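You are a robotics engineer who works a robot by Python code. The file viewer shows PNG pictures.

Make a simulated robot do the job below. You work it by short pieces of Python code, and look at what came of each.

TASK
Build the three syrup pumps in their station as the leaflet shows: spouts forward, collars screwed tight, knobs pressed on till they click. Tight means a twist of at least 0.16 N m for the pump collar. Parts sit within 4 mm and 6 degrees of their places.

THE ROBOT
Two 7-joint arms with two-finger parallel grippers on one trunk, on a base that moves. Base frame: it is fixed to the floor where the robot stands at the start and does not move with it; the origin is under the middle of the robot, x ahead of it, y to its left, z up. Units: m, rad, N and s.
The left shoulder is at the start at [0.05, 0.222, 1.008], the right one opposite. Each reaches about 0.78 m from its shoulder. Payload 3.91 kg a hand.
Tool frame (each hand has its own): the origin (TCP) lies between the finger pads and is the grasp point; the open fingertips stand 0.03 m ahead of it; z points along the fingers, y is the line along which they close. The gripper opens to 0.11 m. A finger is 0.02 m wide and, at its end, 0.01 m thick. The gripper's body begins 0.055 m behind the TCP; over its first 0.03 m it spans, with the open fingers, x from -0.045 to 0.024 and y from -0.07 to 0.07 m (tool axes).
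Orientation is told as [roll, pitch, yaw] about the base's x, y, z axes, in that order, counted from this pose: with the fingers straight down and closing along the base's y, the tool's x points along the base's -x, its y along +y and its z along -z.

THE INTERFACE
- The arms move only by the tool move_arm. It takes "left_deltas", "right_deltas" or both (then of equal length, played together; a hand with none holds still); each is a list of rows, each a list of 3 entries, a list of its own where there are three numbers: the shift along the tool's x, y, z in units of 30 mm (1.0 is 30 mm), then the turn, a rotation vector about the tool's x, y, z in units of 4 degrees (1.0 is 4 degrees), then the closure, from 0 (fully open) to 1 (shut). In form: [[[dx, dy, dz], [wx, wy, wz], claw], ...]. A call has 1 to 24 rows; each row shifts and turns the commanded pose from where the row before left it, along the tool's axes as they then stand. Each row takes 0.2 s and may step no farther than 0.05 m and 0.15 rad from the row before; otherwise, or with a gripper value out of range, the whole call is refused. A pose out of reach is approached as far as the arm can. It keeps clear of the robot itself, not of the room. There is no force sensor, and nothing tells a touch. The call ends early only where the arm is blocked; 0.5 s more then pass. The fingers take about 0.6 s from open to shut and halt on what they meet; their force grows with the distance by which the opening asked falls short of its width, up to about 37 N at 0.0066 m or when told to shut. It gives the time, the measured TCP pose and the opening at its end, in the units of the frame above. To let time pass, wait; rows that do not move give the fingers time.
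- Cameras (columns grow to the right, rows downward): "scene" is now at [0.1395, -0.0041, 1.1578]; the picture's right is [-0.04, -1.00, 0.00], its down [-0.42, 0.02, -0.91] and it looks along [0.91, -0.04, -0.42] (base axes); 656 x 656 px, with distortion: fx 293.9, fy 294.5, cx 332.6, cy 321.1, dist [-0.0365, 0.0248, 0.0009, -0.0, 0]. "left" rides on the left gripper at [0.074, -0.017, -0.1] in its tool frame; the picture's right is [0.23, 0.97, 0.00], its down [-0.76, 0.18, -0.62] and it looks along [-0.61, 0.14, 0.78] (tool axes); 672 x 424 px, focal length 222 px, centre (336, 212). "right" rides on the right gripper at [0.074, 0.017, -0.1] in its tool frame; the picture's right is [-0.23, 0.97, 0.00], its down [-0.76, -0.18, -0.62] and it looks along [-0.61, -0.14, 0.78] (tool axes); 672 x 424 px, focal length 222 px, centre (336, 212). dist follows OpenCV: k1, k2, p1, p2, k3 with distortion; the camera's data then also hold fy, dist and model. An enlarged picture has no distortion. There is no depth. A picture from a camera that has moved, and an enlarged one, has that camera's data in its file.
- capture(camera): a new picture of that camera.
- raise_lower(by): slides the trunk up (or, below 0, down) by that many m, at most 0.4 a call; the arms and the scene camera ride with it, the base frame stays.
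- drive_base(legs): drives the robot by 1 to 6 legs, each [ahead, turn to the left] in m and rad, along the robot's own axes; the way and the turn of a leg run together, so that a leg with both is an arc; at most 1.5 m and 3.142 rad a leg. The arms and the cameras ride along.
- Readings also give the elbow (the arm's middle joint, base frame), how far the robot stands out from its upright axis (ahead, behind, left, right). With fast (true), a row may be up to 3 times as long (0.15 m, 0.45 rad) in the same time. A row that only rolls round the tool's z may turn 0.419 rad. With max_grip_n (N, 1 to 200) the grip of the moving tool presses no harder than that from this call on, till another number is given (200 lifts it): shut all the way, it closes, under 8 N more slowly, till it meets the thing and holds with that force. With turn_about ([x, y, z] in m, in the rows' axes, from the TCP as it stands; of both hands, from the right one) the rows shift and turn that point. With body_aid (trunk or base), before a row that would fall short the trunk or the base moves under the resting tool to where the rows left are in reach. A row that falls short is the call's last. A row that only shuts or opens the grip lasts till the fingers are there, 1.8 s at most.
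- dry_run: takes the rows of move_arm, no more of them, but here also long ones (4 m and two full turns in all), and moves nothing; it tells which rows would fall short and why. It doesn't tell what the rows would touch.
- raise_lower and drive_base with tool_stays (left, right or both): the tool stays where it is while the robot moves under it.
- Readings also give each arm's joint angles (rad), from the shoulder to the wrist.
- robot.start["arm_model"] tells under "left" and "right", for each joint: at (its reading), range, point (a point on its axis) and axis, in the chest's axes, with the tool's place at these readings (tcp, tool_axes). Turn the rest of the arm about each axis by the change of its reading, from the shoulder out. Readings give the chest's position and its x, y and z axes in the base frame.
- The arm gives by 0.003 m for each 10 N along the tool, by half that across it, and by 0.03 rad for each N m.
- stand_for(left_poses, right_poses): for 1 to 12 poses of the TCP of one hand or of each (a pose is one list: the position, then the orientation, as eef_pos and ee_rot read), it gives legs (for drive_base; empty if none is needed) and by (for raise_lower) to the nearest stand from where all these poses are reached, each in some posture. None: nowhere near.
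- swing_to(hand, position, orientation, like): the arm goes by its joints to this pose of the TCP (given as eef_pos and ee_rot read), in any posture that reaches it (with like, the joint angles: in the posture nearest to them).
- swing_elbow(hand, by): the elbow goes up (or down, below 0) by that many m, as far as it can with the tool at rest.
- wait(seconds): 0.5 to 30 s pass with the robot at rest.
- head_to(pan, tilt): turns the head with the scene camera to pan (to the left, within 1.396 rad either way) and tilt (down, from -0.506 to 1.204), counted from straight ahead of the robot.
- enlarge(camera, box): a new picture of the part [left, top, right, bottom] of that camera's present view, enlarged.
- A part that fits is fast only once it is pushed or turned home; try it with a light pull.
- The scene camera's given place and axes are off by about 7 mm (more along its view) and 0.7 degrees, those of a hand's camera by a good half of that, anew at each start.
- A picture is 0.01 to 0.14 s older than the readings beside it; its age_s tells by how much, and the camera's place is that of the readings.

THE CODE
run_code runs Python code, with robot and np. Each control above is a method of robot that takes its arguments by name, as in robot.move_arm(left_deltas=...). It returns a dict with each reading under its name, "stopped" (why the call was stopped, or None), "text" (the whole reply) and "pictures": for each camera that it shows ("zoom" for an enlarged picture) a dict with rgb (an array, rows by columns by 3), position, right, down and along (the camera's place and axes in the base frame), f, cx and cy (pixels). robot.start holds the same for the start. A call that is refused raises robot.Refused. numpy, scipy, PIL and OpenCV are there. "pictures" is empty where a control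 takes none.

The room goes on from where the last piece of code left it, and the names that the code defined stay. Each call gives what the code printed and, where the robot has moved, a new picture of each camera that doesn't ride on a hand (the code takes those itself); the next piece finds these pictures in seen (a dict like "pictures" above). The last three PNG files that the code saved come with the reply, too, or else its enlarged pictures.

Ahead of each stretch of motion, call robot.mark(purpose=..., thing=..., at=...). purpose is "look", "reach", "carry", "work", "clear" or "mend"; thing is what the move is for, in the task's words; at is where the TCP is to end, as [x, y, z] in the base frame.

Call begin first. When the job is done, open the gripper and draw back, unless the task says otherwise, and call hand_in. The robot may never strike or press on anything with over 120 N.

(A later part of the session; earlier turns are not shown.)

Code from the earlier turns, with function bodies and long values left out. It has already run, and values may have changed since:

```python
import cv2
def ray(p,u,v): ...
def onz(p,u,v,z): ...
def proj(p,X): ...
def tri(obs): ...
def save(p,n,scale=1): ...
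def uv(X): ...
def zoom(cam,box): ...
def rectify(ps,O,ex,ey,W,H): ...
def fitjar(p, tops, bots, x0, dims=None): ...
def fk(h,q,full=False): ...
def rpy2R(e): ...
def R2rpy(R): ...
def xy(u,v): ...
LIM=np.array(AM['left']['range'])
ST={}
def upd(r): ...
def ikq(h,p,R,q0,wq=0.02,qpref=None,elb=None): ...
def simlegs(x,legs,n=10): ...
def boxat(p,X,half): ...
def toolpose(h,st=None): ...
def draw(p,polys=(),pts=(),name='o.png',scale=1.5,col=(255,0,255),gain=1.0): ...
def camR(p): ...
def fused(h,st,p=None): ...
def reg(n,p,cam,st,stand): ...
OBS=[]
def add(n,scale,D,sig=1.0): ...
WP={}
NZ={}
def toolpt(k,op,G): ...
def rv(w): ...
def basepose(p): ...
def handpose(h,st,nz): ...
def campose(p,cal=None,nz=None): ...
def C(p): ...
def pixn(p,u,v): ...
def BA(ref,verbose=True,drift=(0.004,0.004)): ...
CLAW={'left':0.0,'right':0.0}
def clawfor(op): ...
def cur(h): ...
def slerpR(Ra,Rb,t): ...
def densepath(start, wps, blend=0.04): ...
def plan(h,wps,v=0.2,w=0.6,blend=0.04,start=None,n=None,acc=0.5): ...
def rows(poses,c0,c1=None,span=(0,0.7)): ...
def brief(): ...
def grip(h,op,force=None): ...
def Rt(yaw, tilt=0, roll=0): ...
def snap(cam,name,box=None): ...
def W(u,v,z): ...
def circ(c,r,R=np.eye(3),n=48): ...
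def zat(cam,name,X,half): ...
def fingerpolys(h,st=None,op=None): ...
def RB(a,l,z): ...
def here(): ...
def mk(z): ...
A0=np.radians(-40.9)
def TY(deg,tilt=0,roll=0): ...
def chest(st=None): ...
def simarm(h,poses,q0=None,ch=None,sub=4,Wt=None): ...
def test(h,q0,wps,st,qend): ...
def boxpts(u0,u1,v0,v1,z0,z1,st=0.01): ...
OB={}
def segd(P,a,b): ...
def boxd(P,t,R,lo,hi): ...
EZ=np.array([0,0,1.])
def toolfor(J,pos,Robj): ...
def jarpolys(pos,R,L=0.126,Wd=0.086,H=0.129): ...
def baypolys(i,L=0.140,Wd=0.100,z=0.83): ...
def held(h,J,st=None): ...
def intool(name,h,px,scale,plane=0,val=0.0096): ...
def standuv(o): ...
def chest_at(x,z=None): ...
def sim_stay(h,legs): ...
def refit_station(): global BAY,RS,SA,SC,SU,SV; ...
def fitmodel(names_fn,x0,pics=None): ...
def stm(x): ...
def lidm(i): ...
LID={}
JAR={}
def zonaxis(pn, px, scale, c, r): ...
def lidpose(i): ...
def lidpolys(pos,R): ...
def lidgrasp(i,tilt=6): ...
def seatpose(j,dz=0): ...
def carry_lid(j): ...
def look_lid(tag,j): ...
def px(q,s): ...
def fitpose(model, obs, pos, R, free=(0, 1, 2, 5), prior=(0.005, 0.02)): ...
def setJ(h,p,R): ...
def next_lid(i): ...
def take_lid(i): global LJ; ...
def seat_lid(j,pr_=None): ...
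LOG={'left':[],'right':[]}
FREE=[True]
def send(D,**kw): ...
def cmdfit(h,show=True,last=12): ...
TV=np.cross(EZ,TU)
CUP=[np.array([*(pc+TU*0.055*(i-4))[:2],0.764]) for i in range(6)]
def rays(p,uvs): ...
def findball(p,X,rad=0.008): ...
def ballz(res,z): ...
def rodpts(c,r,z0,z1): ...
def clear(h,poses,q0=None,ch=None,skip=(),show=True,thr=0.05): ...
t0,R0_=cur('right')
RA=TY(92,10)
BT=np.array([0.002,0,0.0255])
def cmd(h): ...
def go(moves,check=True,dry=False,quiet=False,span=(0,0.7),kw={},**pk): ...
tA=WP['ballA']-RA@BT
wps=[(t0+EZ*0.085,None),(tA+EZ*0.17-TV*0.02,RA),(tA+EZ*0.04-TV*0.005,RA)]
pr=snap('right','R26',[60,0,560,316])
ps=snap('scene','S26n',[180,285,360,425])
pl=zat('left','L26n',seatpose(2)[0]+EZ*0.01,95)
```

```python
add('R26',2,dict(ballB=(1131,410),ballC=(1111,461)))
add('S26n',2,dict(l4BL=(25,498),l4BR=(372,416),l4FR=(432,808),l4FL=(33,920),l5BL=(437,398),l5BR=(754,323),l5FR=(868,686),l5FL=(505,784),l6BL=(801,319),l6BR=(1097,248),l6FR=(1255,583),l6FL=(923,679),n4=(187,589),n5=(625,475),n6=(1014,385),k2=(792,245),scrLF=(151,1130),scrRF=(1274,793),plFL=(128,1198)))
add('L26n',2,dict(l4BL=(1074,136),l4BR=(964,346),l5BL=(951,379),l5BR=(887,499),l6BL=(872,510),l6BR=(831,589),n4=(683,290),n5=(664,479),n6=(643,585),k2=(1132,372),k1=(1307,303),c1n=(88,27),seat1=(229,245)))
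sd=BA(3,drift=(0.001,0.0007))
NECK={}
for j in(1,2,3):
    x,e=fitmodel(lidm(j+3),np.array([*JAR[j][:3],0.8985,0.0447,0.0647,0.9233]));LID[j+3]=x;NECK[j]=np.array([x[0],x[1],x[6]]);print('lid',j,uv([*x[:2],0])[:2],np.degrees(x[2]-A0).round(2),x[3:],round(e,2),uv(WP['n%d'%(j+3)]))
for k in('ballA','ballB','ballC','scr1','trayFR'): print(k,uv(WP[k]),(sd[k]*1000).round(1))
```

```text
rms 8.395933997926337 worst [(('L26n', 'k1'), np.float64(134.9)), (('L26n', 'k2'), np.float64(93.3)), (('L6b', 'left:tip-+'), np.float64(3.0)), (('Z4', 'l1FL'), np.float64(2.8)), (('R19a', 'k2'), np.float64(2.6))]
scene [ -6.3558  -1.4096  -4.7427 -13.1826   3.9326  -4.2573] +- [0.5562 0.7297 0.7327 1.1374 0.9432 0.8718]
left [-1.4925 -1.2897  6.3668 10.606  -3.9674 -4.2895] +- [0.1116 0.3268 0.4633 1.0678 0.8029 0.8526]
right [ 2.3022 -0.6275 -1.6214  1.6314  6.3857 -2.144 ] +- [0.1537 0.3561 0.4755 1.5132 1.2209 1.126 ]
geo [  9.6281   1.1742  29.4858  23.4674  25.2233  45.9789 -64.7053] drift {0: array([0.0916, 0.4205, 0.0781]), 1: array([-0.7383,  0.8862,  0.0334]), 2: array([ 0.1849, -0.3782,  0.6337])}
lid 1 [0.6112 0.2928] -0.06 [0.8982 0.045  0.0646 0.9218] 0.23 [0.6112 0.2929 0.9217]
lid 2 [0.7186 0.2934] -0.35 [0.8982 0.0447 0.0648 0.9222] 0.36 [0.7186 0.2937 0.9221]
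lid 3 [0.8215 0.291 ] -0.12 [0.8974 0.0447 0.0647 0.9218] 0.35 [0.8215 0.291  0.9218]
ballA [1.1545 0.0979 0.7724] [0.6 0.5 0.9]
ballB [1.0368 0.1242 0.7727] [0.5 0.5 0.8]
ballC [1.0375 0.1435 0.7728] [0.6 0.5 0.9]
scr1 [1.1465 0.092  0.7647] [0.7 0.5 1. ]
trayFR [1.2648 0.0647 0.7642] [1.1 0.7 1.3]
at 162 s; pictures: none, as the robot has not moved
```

```python
OBS[:]=[o for o in OBS if not(o[0]=='L26n' and o[1] in('k1','k2'))]
add('L26n',2,dict(k3=(1132,372),k2=(1307,303)))
sd=BA(3,drift=(0.001,0.0007))
for j in(1,2,3):
    x,e=fitmodel(lidm(j+3),LID[j+3]);LID[j+3]=x;NECK[j]=np.array([x[0],x[1],x[6]]);print('lid',j,uv([*x[:2],0])[:2],np.degrees(x[2]-A0).round(2),x[3:],round(e,2))
for k in('ballA','ballB','ballC','scr1','trayFR'): print(k,uv(WP[k]),(sd[k]*1000).round(1))
bA=WP['ballA'].copy();bA[2]=0.772;tA=bA-RA@BT
r=go({'right':([(tA+EZ*0.012,RA),(tA,RA)],0.028)},v=0.06,blend=0.005)
grip('right',0,force=10)
def ballintool(tag,guess=None):
    t,R=cur('right');g=t+R@(BT if guess is None else guess)
    p=zat('right',tag,g,75);rs=findball(C(p),g,0.007);t,R=handpose('right',ST,NZ)
    o=R.T@(rs[0]-t);d=R.T@rs[1];b=o+d*0.007/rs[2];print('ball in tool by size',(b*1000).round(1),'inl',round(rs[3],2),'| at z=BT',((o+d*(BT[2]-o[2])/d[2])*1000).round(1))
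    return p,b
p,b=ballintool('R27');draw(C(p),fingerpolys('right'),name='r.png',scale=2,gain=1.3)
```

```text
rms 0.7693445964386295 worst [(('L6b', 'left:tip-+'), np.float64(3.1)), (('Z4', 'l1FL'), np.float64(2.8)), (('S3b', 'l1FL'), np.float64(2.5)), (('L3f', 'k2'), np.float64(2.4)), (('R19a', 'k2'), np.float64(2.4))]
scene [ -6.396   -1.4594  -4.5422 -13.3556   3.9098  -4.2872] +- [0.5559 0.7199 0.7296 1.1254 0.9425 0.8714]
left [-1.4922 -1.3684  6.5813 10.4801 -4.0402 -4.2442] +- [0.1106 0.3237 0.4597 1.0455 0.7909 0.8389]
right [ 2.3019 -0.7111 -1.4112  1.4834  6.4511 -2.0564] +- [0.1535 0.3537 0.472  1.508  1.2214 1.1267]
geo [  9.6115   1.1279  29.5827  23.4288  25.2055  45.9494 -64.5197] drift {0: array([0.1726, 0.2922, 0.0608]), 1: array([-0.6294,  0.704 , -0.0446]), 2: array([ 0.2118, -0.4793,  0.5658])}
lid 1 [0.6114 0.2925] -0.08 [0.8986 0.045  0.0645 0.9222] 0.23
lid 2 [0.7186 0.293 ] -0.35 [0.8987 0.0446 0.0647 0.9227] 0.37
lid 3 [0.8213 0.2905] -0.12 [0.898  0.0447 0.0646 0.9223] 0.35
ballA [1.1545 0.098  0.7722] [0.6 0.5 0.9]
ballB [1.0368 0.1243 0.7725] [0.5 0.5 0.8]
ballC [1.0375 0.1437 0.7726] [0.6 0.5 0.9]
scr1 [1.1465 0.0922 0.7645] [0.7 0.5 1. ]
trayFR [1.2648 0.0648 0.7639] [1.1 0.7 1.3]
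right uvz [1.1548 0.0944 0.7977] rpy [ 0.13 -9.88 92.13] op 0.0278 elbow [ 1.22  -0.096  1.217] q [1.431, 1.676, -2.403, 1.868, 1.033, -0.503, 0.583] t 164.0
right opening 0.015
ball in tool by size [ 5.3  0.7 18.1] inl 0.36 | at z=BT [ 1.  -0.5 25.5]
at 165 s; pictures: scene, r.png
```

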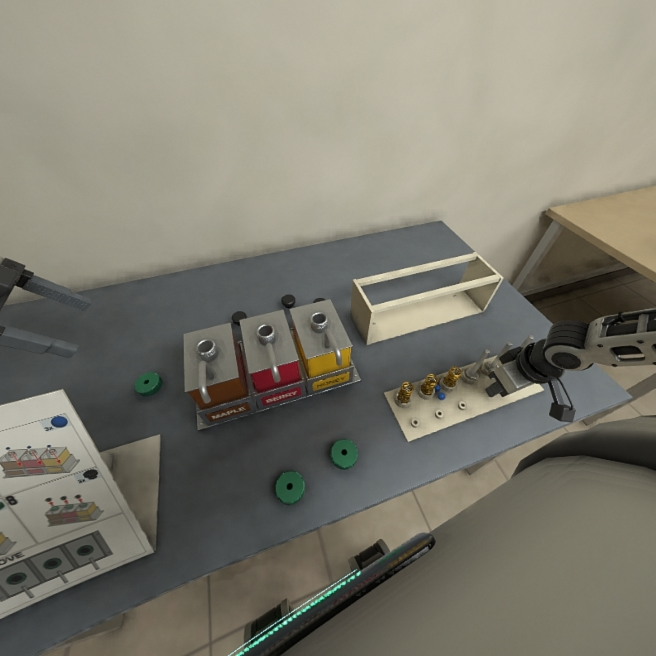

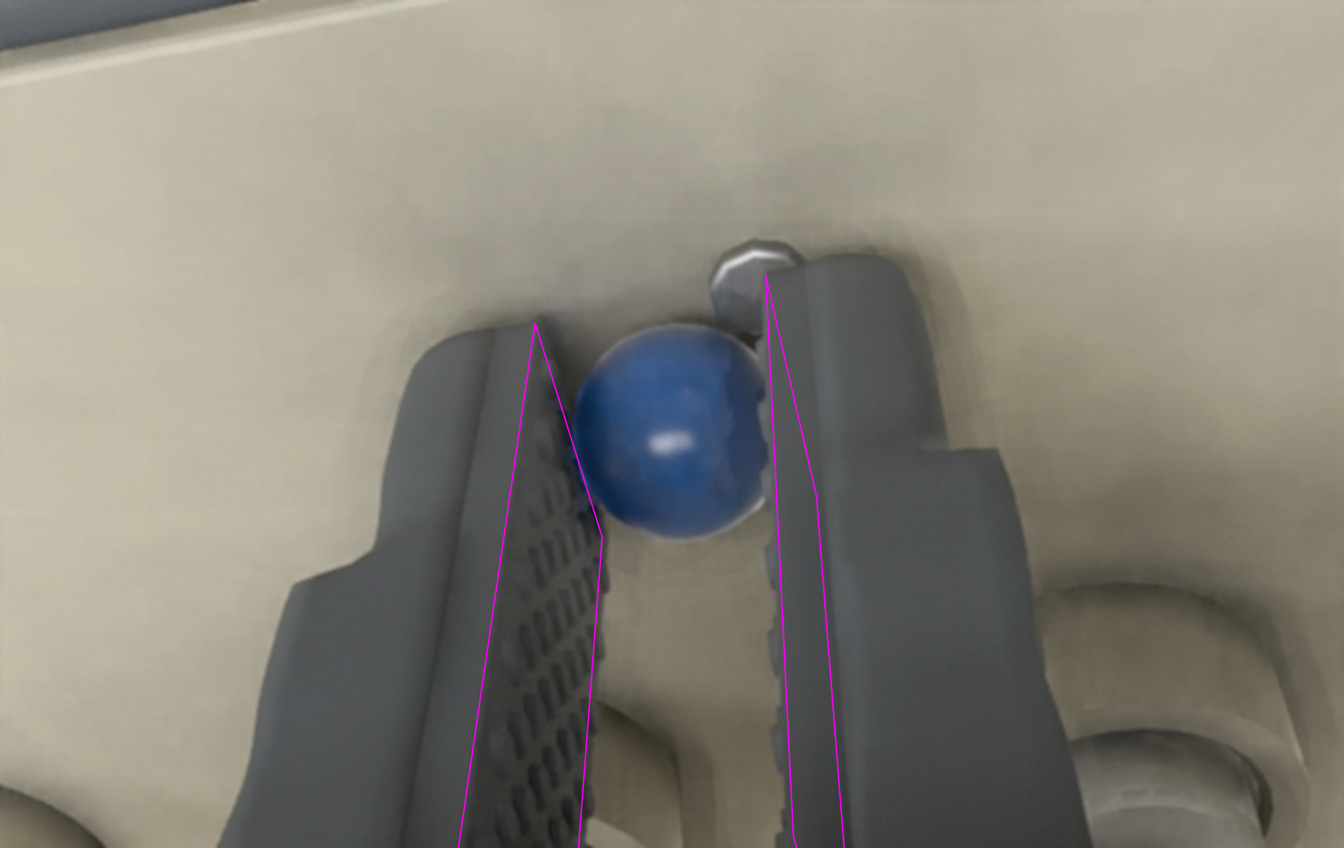

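```python
BTc=np.array([0.001,0,0.0255])
def carry_ball(j,Bt,Rn=None,via=None):
    t0,R0_=cmd('right');Rn=TY(95,3) if Rn is None else Rn
    tn=NECK[j]+EZ*0.009-Rn@Bt
    robot.mark(purpose='carry',thing='ball',at=tn.tolist())
    wps=[(t0+EZ*0.115-TV*0.008,None),(W(0.95,0.2,1.02) if via is None else via,slerpR(R0_,Rn,0.6)),(tn+EZ*0.065,Rn),(tn,Rn)]
    clear('right',plan('right',wps,blend=0.04))
    r=go({'right':(wps,None)},blend=0.04)
    return r
def look_neck(tag,j,polys,X=None,half=(75,40,60)):
    X=NECK[j] if X is None else X
    pr=zat('right','R'+tag,X,half[0]);ps=zat('scene','S'+tag,X,half[1]);pl=zat('left','L'+tag,X,half[2])
    po=polys+[circ(NECK[j],0.012),circ(NECK[j],0.0155)]
    a=draw(C(pr),po,name='r.png',scale=1.5,gain=1.2);b=draw(C(ps),po,name='z1.png',scale=1.3,gain=1.2);c=draw(C(pl),po,name='l.png',scale=1.5,gain=1.3)
def sphpoly(p,X,r):
    d=X-p['position'];d/=np.linalg.norm(d);a=np.cross(d,EZ);a/=np.linalg.norm(a);return circ(X,r,np.c_[a,np.cross(d,a),d])
r=carry_ball(1,BTc)
snap('right','tmp');t,R=handpose('right',ST,NZ);X=t+R@BTc;print(uv(X),uv(NECK[1]))
look_neck('28',1,[circ(X,0.008),np.array([X,X-EZ*0.009])])
```

```text
right N 22 maxerr 0.0 q [ 1.48  0.03 -1.73  1.19  1.5  -1.36  1.2 ] margin [1.31 0.43 0.19 0.2  1.29 0.54 1.69] elbow [0.878 0.182 1.2  ] {'plunger1': (0.015, 'body', 1), 'plunger2': (0.012, 'body', 1), 'plunger3': (0.031, 'body', 1)}
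right uvz [0.6106 0.2925 0.9579] rpy [ 0.03 -3.17 94.97] op 0.015 elbow [0.879 0.181 1.184] q [1.41, 0.037, -1.635, 1.189, 1.396, -1.426, 1.199] t 170.3
[0.6109 0.293  0.9316] [0.6114 0.2925 0.9222]
at 170 s; pictures: scene, r.png, z1.png, l.png
```

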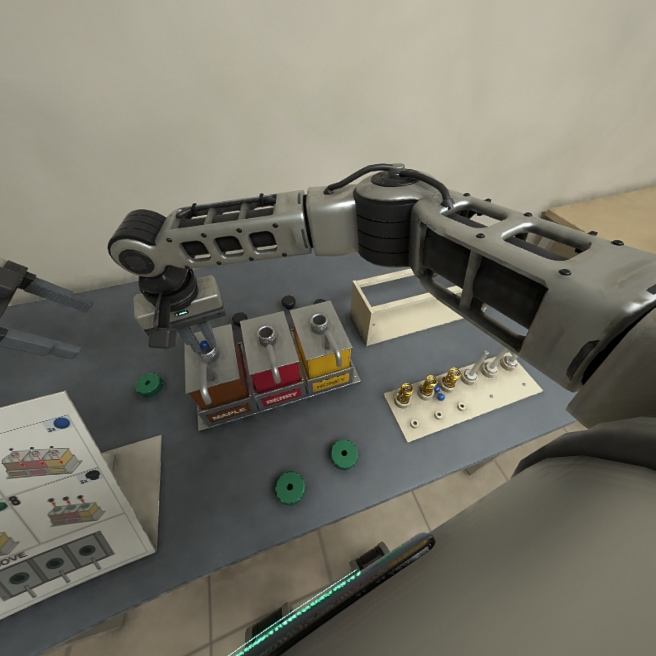

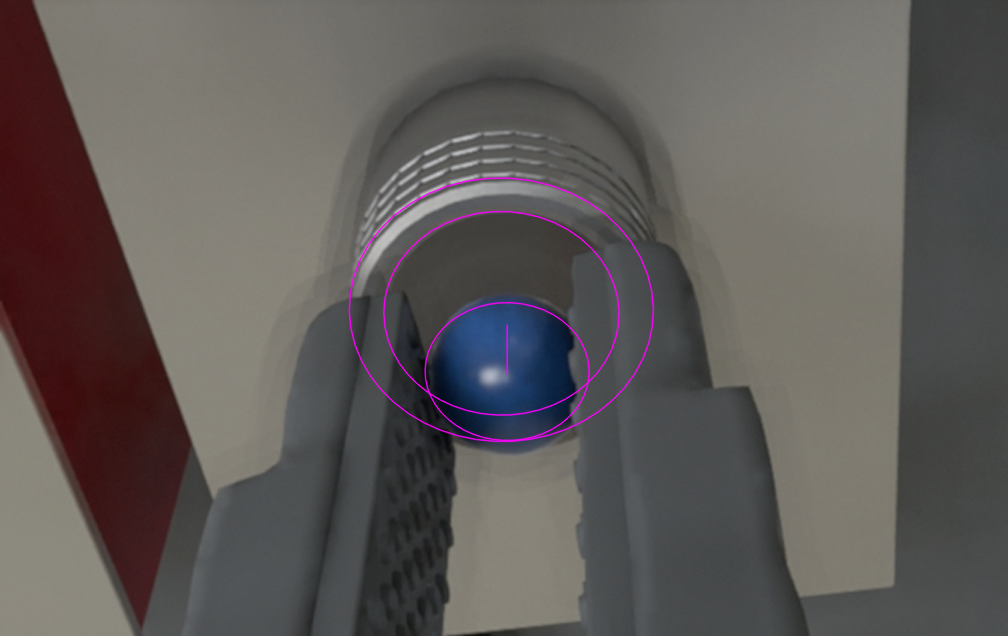

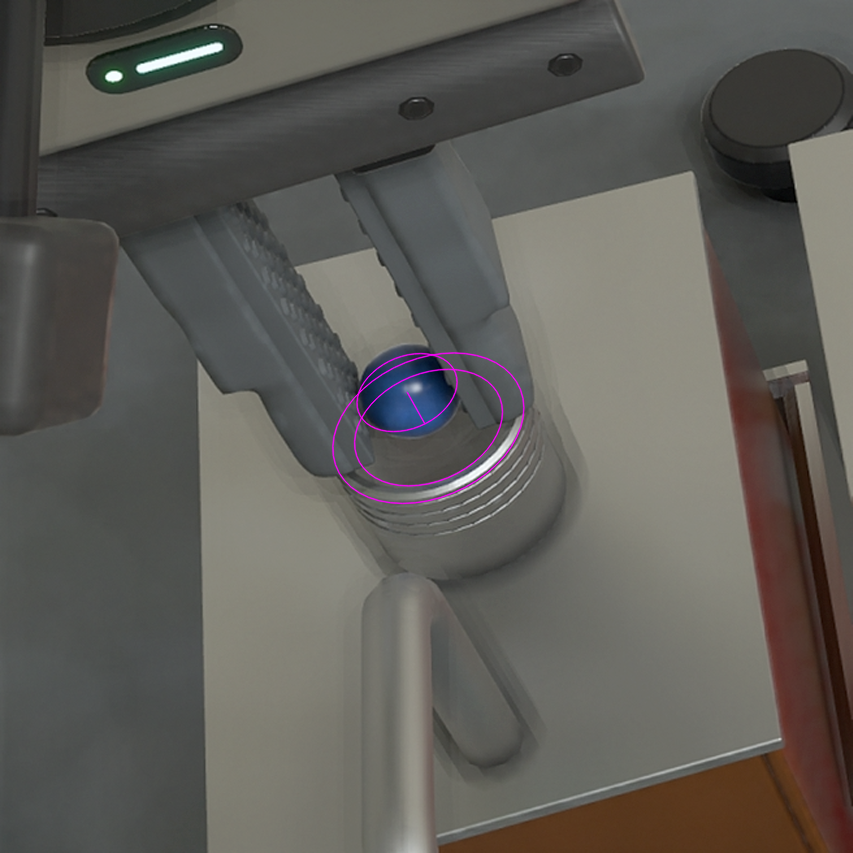

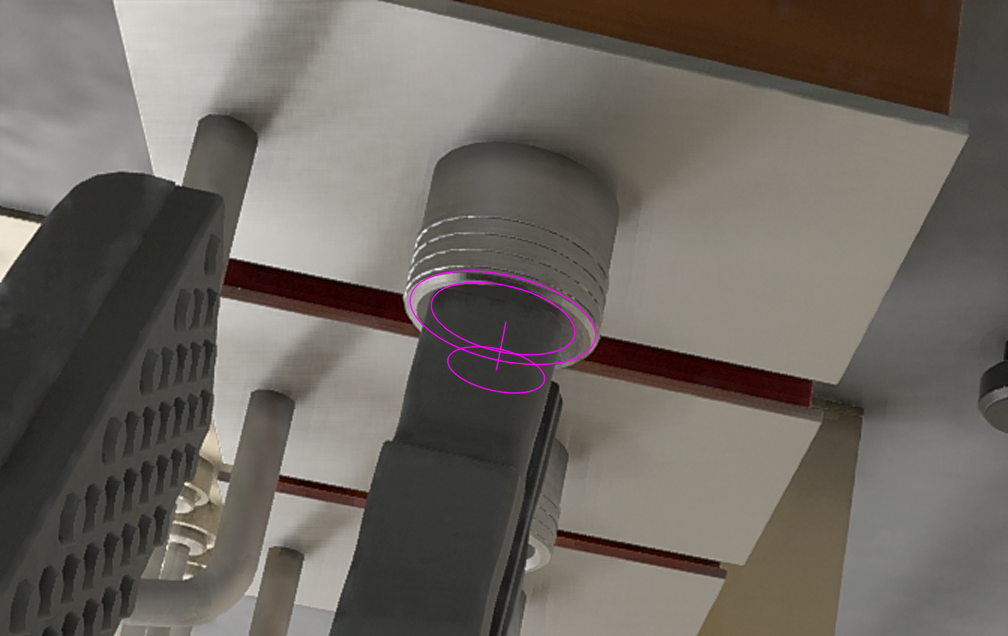

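```python
grip('right',0.024)
pr=zat('right','R29',NECK[1],130);draw(C(pr),name='r.png',scale=1.5,gain=1.3)
TU=(WP['trayFR']-WP['trayFL']);TU[2]=0;TU/=np.linalg.norm(TU);TV=np.cross(EZ,TU);print(np.degrees(np.arctan2(TU[1],TU[0])-A0))
for k in('seat1','seat2','seat3','p1','p2','p3'): print(k,uv(WP[k]))
# cups lie on the plungers' line, in the seats' columns
pc=(WP['p1']+WP['p2']+WP['p3'])/3;sc_=(WP['seat1']+WP['seat2']+WP['seat3'])/3
base=sc_+TV*((pc-sc_)@TV);print((pc-sc_)@TU)
CUP=[np.array([*(base+TU*0.055*(i-1))[:2],0.7645]) for i in range(6)]
po=[circ(c+EZ*0.013,0.0167) for c in CUP]+[circ(c,0.0167) for c in CUP]
draw(C('S25tray'),po,name='z1.png',scale=1.6)
def fingerclear(ball,psi,xo,op,others):
    # psi: table yaw of the tool; 2D clearance of both fingertips to circles
    R=TY(psi);c=ball-R[:,0]*xo;out=[]
    for X,r in others:
        q=R.T@(np.array([X[0],X[1],c[2]])-c)
        out.append(np.hypot(max(abs(q[0])-0.01,0),max(op/2-abs(q[1]),abs(q[1])-op/2-0.011,0))-r)
    return min(out)
oth=[(c,0.0167) for c in CUP]+[(WP['ballC'],0.008)]+[(WP['seat%d'%i],0.009) for i in(1,2,3)]
for xo in(-0.002,-0.004,-0.005):
    print(xo,[(p_,round(fingerclear(WP['ballB'],p_,xo,0.021,oth)*1000,1)) for p_ in range(90,135,5)])
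oth=[(c,0.0167) for c in CUP]
for xo in(0.002,0.003,0.004,-0.003):
    print('C',xo,[(p_,round(fingerclear(WP['ballC'],p_,xo,0.022,oth)*1000,1)) for p_ in range(165,200,5)])
```

```text
right opening 0.0238
-0.13802445099810798
seat1 [0.9566 0.0933 0.7708]
seat2 [1.0123 0.0929 0.7714]
seat3 [1.0683 0.0925 0.7718]
p1 [1.1242 0.1462 0.8682]
p2 [1.1793 0.1454 0.8689]
p3 [1.2355 0.1454 0.8685]
0.1671420638889349
-0.002 [(90, np.float64(-2.7)), (95, np.float64(-1.2)), (100, np.float64(-1.9)), (105, np.float64(-2.1)), (110, np.float64(-1.8)), (115, np.float64(-1.2)), (120, np.float64(-0.8)), (125, np.float64(-0.6)), (130, np.float64(-1.6))]
-0.004 [(90, np.float64(-0.7)), (95, np.float64(0.2)), (100, np.float64(-0.7)), (105, np.float64(-1.3)), (110, np.float64(-1.5)), (115, np.float64(-1.2)), (120, np.float64(-0.8)), (125, np.float64(-0.6)), (130, np.float64(-0.8))]
-0.005 [(90, np.float64(0.3)), (95, np.float64(1.0)), (100, np.float64(-0.1)), (105, np.float64(-0.8)), (110, np.float64(-1.2)), (115, np.float64(-1.1)), (120, np.float64(-0.8)), (125, np.float64(-0.6)), (130, np.float64(-0.8))]
C 0.002 [(165, np.float64(-2.2)), (170, np.float64(-0.9)), (175, np.float64(0.2)), (180, np.float64(-1.2)), (185, np.float64(-2.5)), (190, np.float64(-3.8)), (195, np.float64(-5.0))]
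C 0.003 [(165, np.float64(-3.1)), (170, np.float64(-1.7)), (175, np.float64(-0.5)), (180, np.float64(-2.0)), (185, np.float64(-3.4)), (190, np.float64(-4.8)), (195, np.float64(-6.0))]
C 0.004 [(165, np.float64(-3.9)), (170, np.float64(-2.4)), (175, np.float64(-1.3)), (180, np.float64(-2.8)), (185, np.float64(-4.3)), (190, np.float64(-5.7)), (195, np.float64(-7.0))]
C -0.003 [(165, np.float64(-1.2)), (170, np.float64(-0.1)), (175, np.float64(1.1)), (180, np.float64(2.4)), (185, np.float64(2.1)), (190, np.float64(1.0)), (195, np.float64(-0.1))]
at 171 s; pictures: scene, r.png, z1.png
```

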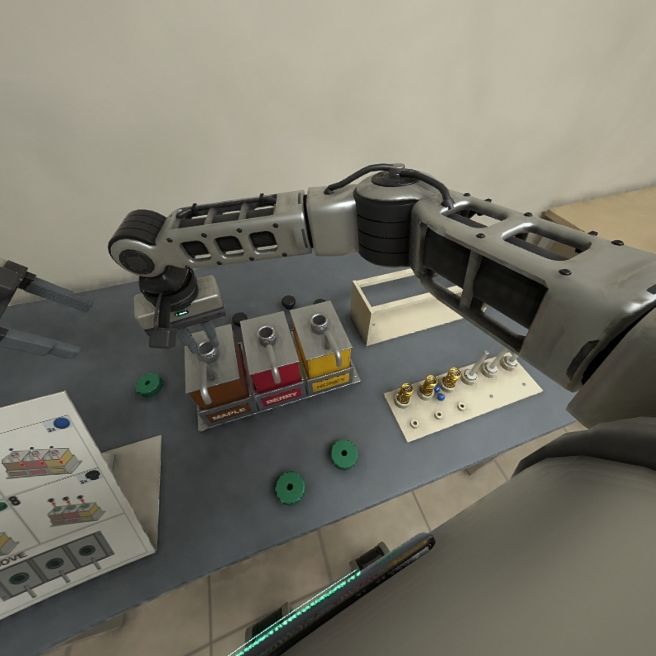

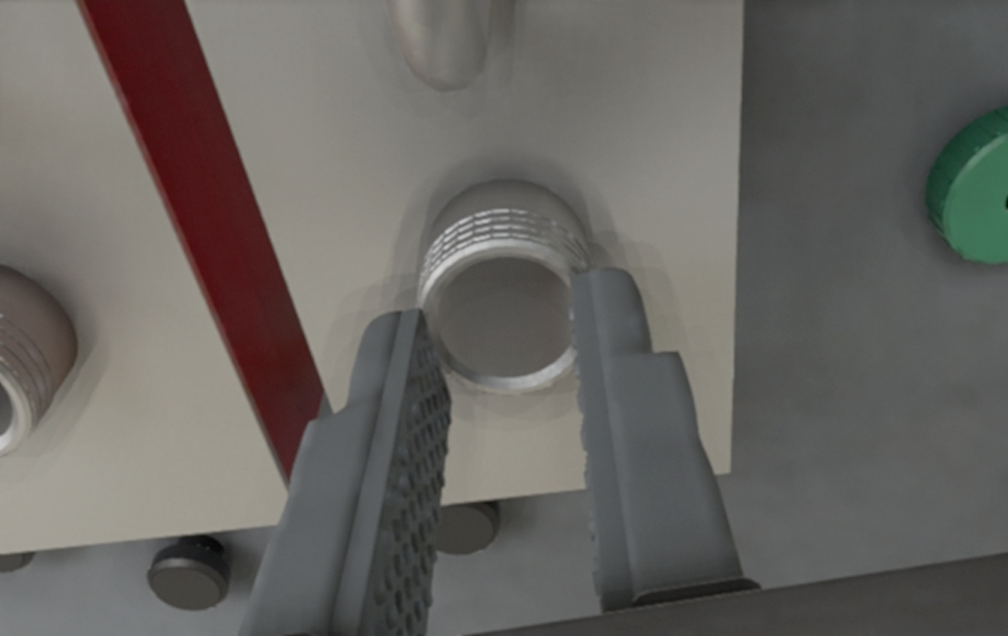

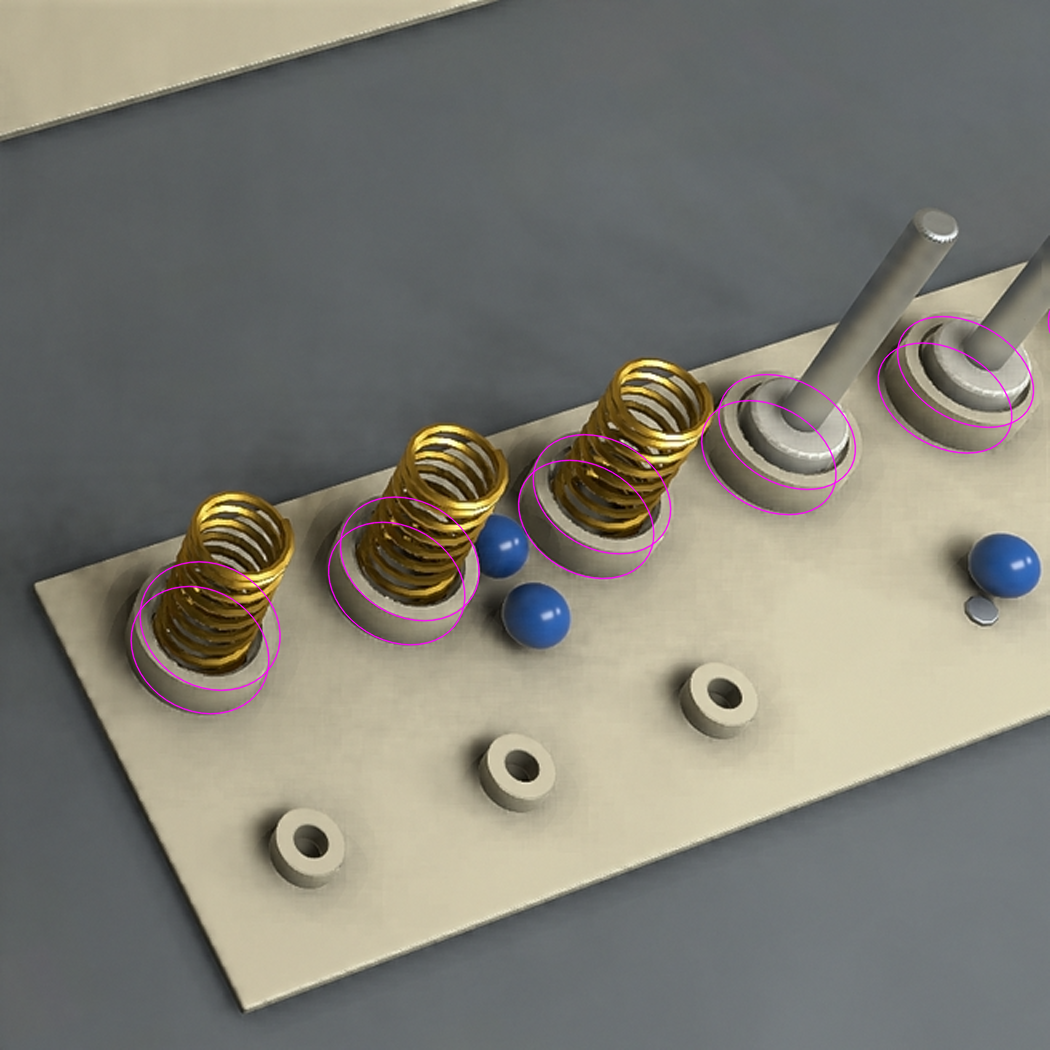

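```python
pts=[WP[k] for k in('seat1','seat2','seat3','p1','p2','p3')];uu=np.array([p@TU for p in pts]);pit,u0=np.polyfit(np.arange(6),uu,1);print(pit)
CUP=[np.array([*(TU*(u0+pit*i)+TV*(pc@TV))[:2],0.7645]) for i in range(6)]
for i in range(3): OB['spring%d'%(i+1)]=rodpts(CUP[i],0.011,0.78,0.825);OB['plunger%d'%(i+1)]=rodpts(CUP[i+3],0.005,0.78,0.87)
oth=[(c,0.017) for c in CUP]+[(WP['ballC'],0.008)]
print([(p_,round(fingerclear(WP['ballB'],p_,-0.0058,0.021,oth)*1000,1)) for p_ in range(90,102,2)])
RBb=TY(94,7);BT=np.array([-0.0058,0,0.0258]);bB=WP['ballB'].copy();bB[2]=0.7725;tB=bB-RBb@BT
t0,R0_=cmd('right')
robot.mark(purpose='reach',thing='second ball',at=tB.tolist())
wps=[(t0+EZ*0.065,None),(W(0.93,0.2,1.02),None),(tB+EZ*0.12-TV*0.005,RBb),(tB+EZ*0.022-TV*0.002,RBb)]
clear('right',plan('right',wps+[(tB,RBb)],blend=0.04))
r=go({'right':(wps,0.021)},blend=0.04)
def tippolys(t,R,op):
    return [np.array([[0.01,sg*op/2,0.03],[-0.01,sg*op/2,0.03],[-0.01,sg*(op/2+0.011),0.03],[0.01,sg*(op/2+0.011),0.03],[0.01,sg*op/2,0.03]])@R.T+t for sg in(1,-1)]
pr=zat('right','R30',bB,100)
draw(C(pr),[circ(c+EZ*0.013,0.017) for c in CUP]+[sphpoly(C(pr),WP[k],0.008) for k in('ballB','ballC')]+tippolys(tB,RBb,0.021),name='r.png',scale=2,gain=1.3)
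```

```text
0.05571933540676289
[(90, np.float64(0.8)), (92, np.float64(1.5)), (94, np.float64(2.0)), (96, np.float64(1.5)), (98, np.float64(1.0)), (100, np.float64(0.6))]
right N 20 maxerr 0.0 q [ 1.04  1.4  -2.    2.04  0.77 -0.75  1.07] margin [1.45 0.44 0.56 0.16 1.4  0.47 1.71] elbow [ 1.204 -0.024  1.193] {'spring1': (0.031, 'body', 20), 'plunger1': (0.015, 'body', 20), 'spring2': (0.03, 'body', 20), 'spring3': (0.03, 'body', 20)}
right uvz [1.0382 0.1156 0.8203] rpy [ 0.03 -6.97 94.09] op 0.0211 elbow [ 1.21  -0.043  1.197] q [1.011, 1.487, -1.887, 2.128, 0.836, -0.822, 0.995] t 175.6
at 176 s; pictures: scene, r.png
```

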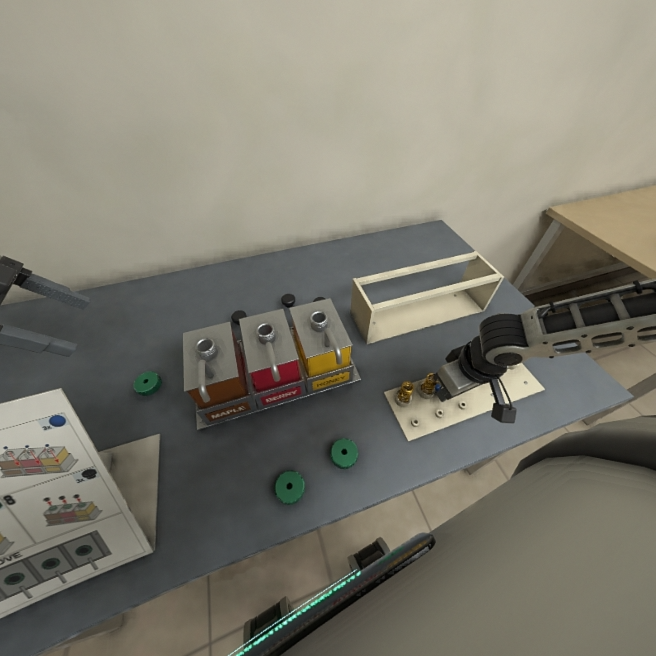

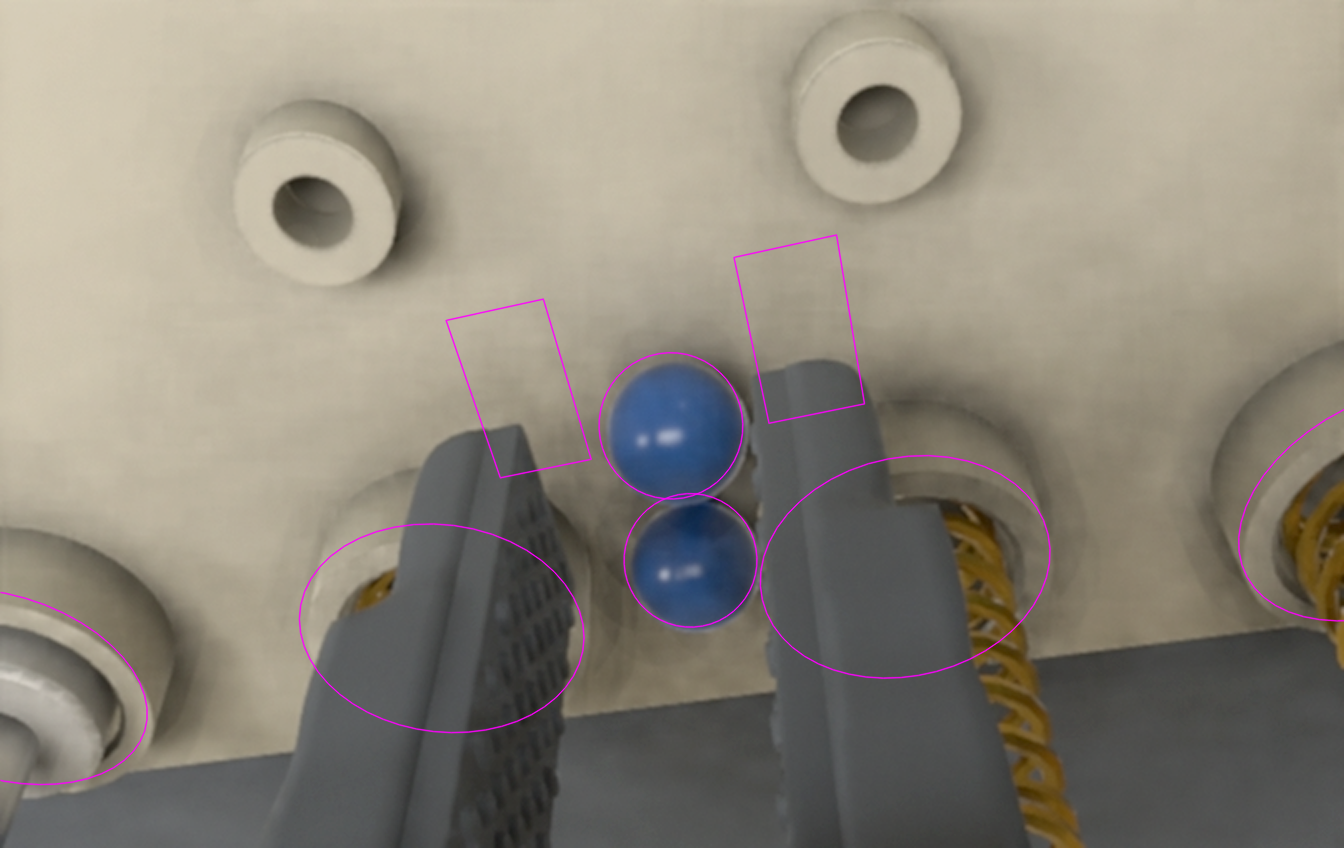

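```python
bB=onz(C('R30'),*px((677,430),2),0.7725);print(uv(bB))
tB=bB-RBb@BT
FREE[0]=False
r=go({'right':([(tB+EZ*0.012,RBb),(tB,RBb)],None)},v=0.03,blend=0.004)
d=cur('right')[0]-cmd('right')[0];print('lag',d*1000)
pr=zat('right','R31',bB,100);draw(C(pr),[circ(c+EZ*0.013,0.017) for c in CUP]+[sphpoly(C(pr),bB,0.008)],name='r0.png',scale=2,gain=1.3)
if d[2]<0.003:
    grip('right',0)
    pr=zat('right','R32',bB,75);draw(C(pr),[sphpoly(C(pr),bB,0.008)]+fingerpolys('right'),name='r.png',scale=2,gain=1.3)
FREE[0]=True
```

```text
[1.0362 0.125  0.7725]
right uvz [1.0363 0.1148 0.7967] rpy [ 0.   -6.97 94.06] op 0.0211 elbow [ 1.205 -0.025  1.19 ] q [0.998, 1.414, -1.943, 2.051, 0.778, -0.766, 1.058] t 177.2
lag [-1.19   -0.6803 -0.6524]
right opening 0.0147
at 178 s; pictures: scene, r0.png, r.png
```

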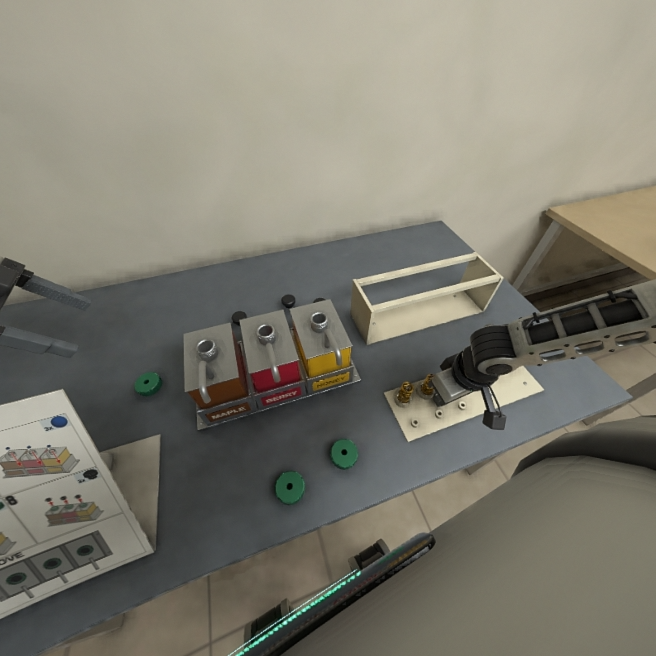

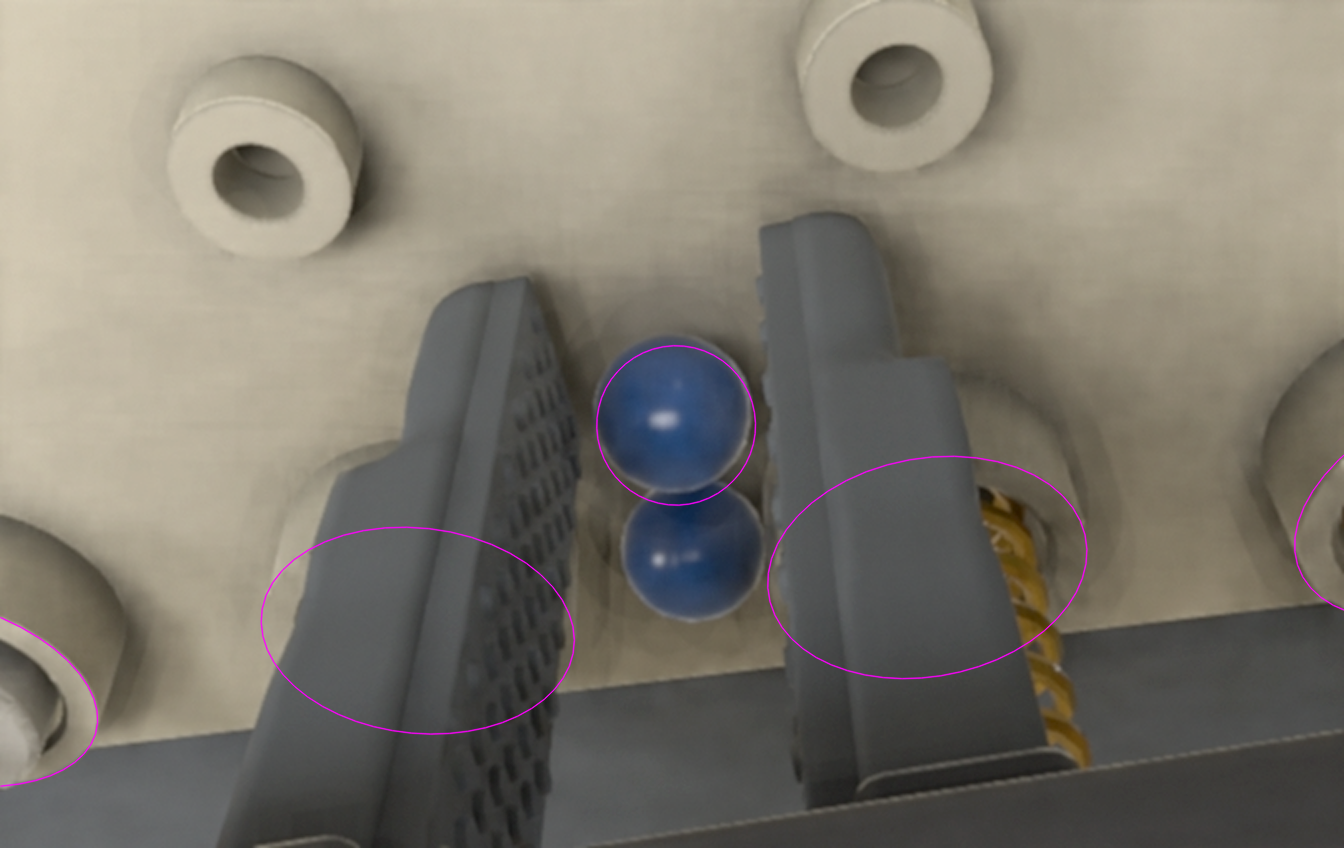

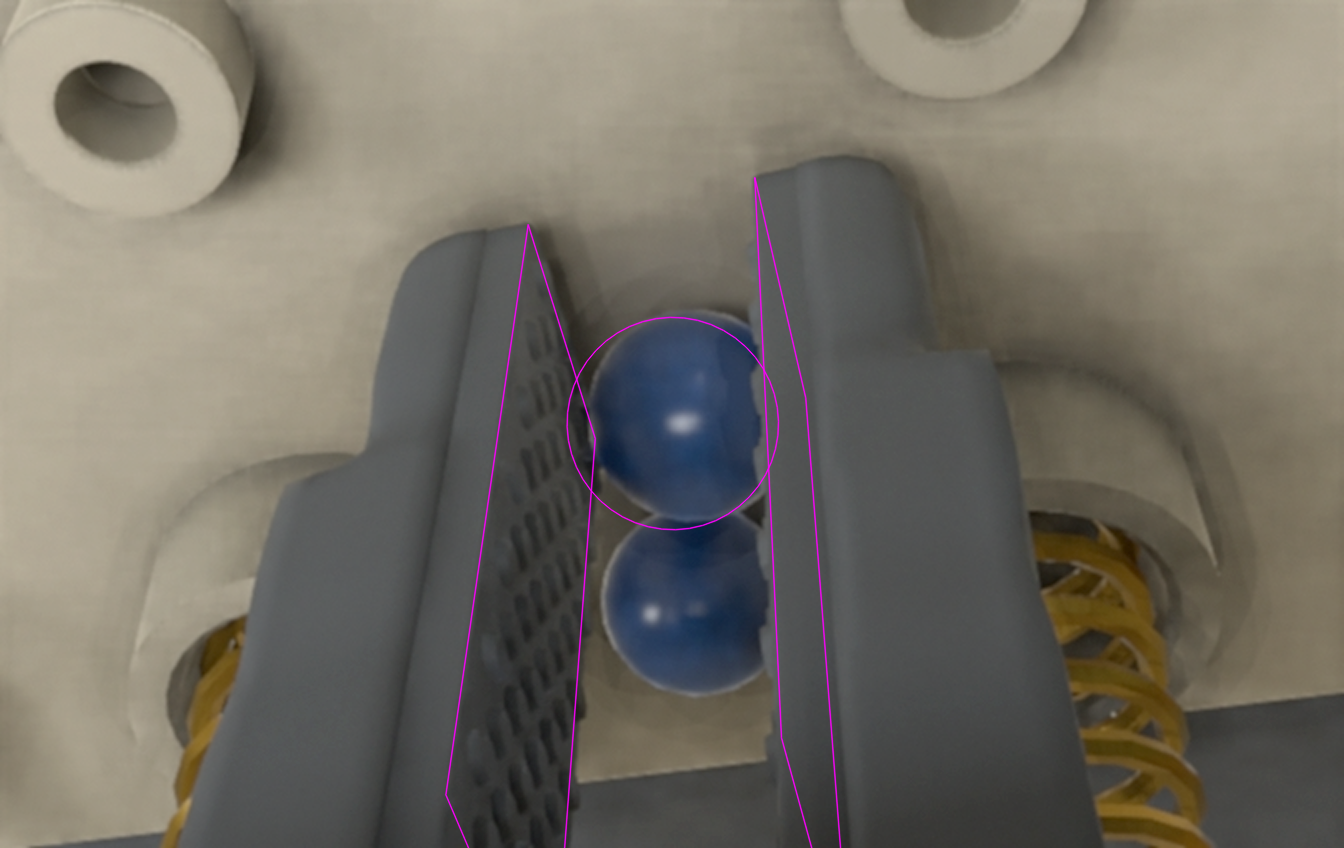

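```python
t,R=handpose('right',ST,NZ);BTc=R.T@(onz(C('R32'),*px((694,414),2),0.7725)-t);print(BTc*1000)
print('C',uv(onz(C('R30'),*px((694,564),2),0.7725)),uv(onz(C('R31'),*px((692,550),2),0.7725)),uv(onz(C('R32'),*px((696,603),2),0.7725)))
BTc[1]=0
r=carry_ball(2,BTc,TY(97,3),W(0.93,0.21,1.02))
snap('right','tmp');t,R=handpose('right',ST,NZ);X=t+R@BTc;print(uv(X),uv(NECK[2]))
look_neck('33',2,[circ(X,0.008),np.array([X,X-EZ*0.009])])
```

```text
[-5.9535  0.4346 24.9058]
C [1.0371 0.1444 0.7725] [1.0372 0.1428 0.7725] [1.0374 0.1443 0.7725]
right N 17 maxerr 0.0 q [ 1.38  0.41 -1.6   1.56  1.35 -1.45  1.16] margin [1.48 0.81 0.63 0.16 1.42 0.45 1.82] elbow [0.989 0.175 1.178] {'spring1': (0.038, 'body', 1), 'plunger1': (0.017, 'body', 1), 'spring2': (0.037, 'body', 1), 'spring3': (0.037, 'body', 1)}
right uvz [0.719  0.2869 0.9565] rpy [-0.14 -3.   97.16] op 0.0147 elbow [0.988 0.176 1.182] q [1.424, 0.405, -1.625, 1.567, 1.386, -1.44, 1.168] t 181.9
[0.7181 0.2941 0.9315] [0.7186 0.293  0.9227]
at 182 s; pictures: scene, r.png, z1.png, l.png
```

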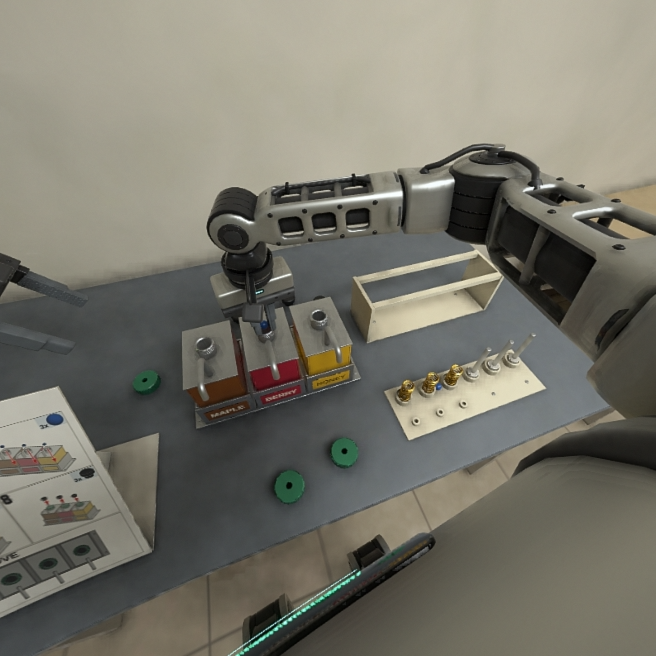

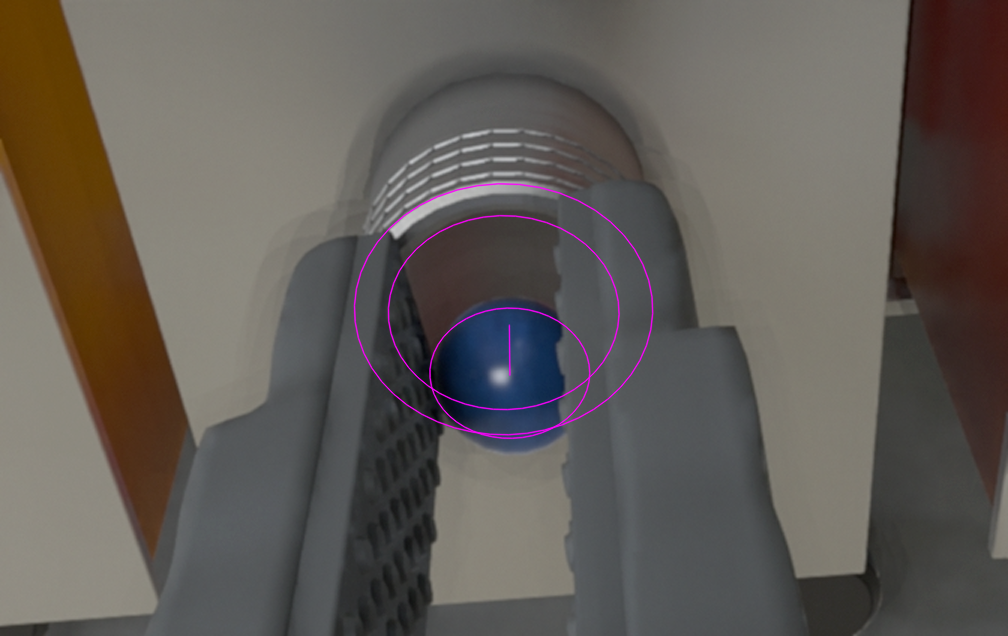

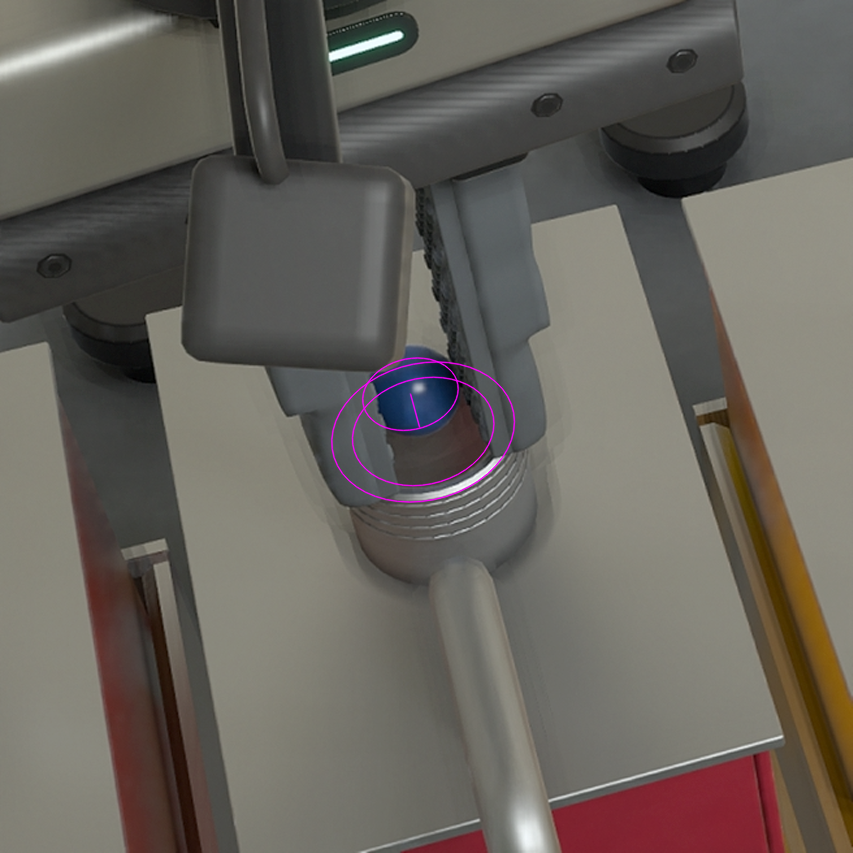

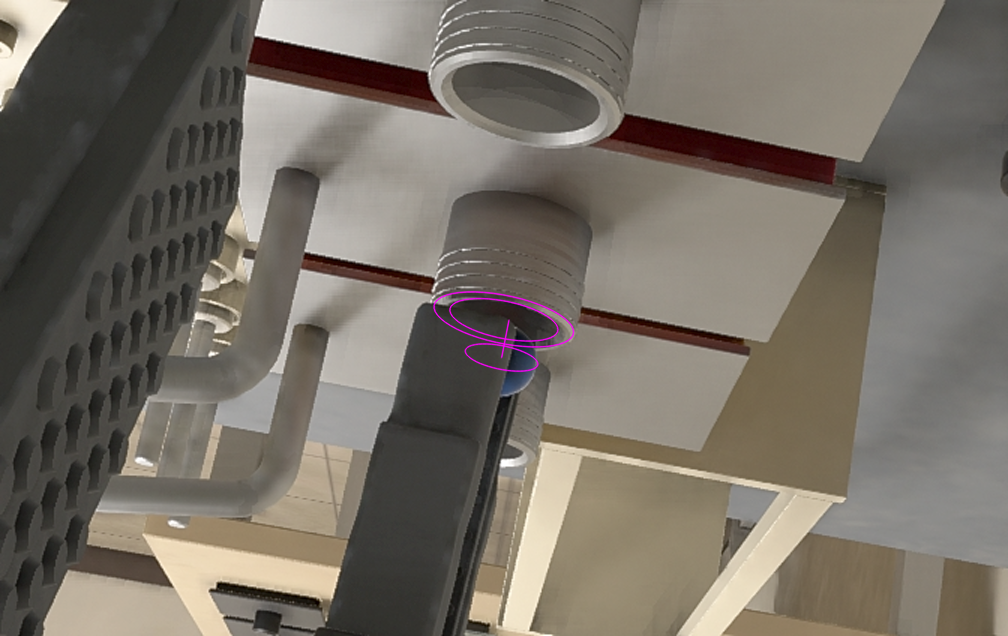

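```python
grip('right',0.024)
pr=zat('right','R34',NECK[2],130);draw(C(pr),name='r0.png',scale=1.2,gain=1.3)
gapc=(CUP[1]+CUP[2])/2;RC=Rt(np.arctan2(TU[1],TU[0])+np.pi+np.radians(1));tC=gapc-TV*0.001;tC[2]=0.7725+0.0252
t0,R0_=cmd('right')
robot.mark(purpose='reach',thing='third ball',at=tC.tolist())
wps=[(t0+EZ*0.065,None),(W(0.93,0.21,1.02),slerpR(R0_,RC,0.65)),(tC+EZ*0.14,RC),(tC+EZ*0.075,RC)]
clear('right',plan('right',wps+[(tC,RC)],blend=0.035))
r=go({'right':(wps,0.024)},blend=0.035)
bC=W(1.0373,0.1438,0.7725)
pr=zat('right','R35',bC+EZ*0.02,120)
draw(C(pr),[circ(c+EZ*0.013,0.017) for c in CUP]+[circ(c+EZ*0.06,0.0105) for c in CUP[:3]]+[sphpoly(C(pr),bC,0.008)]+tippolys(tC,RC,0.024),name='r.png',scale=2,gain=1.3)
```

```text
right opening 0.0239
right N 21 maxerr 0.0 q [ 1.11  1.34 -1.92  1.93  1.1  -0.88 -0.69] margin [1.44 0.81 0.64 0.29 1.34 0.46 1.82] elbow [ 1.197 -0.005  1.178] {'spring1': (0.039, 'body', 21), 'plunger1': (0.027, 'cam', 21), 'spring2': (0.028, 'body', 21), 'plunger2': (0.049, 'cam', 21), 'spring3': (0.028, 'body', 21)}
right uvz [1.0404 0.1459 0.8723] rpy [  0.07  -0.17 180.92] op 0.0239 elbow [ 1.211 -0.04   1.204] q [1.141, 1.494, -1.742, 2.101, 1.211, -1.079, -0.773] t 187.4
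at 187 s; pictures: scene, r0.png, r.png
```

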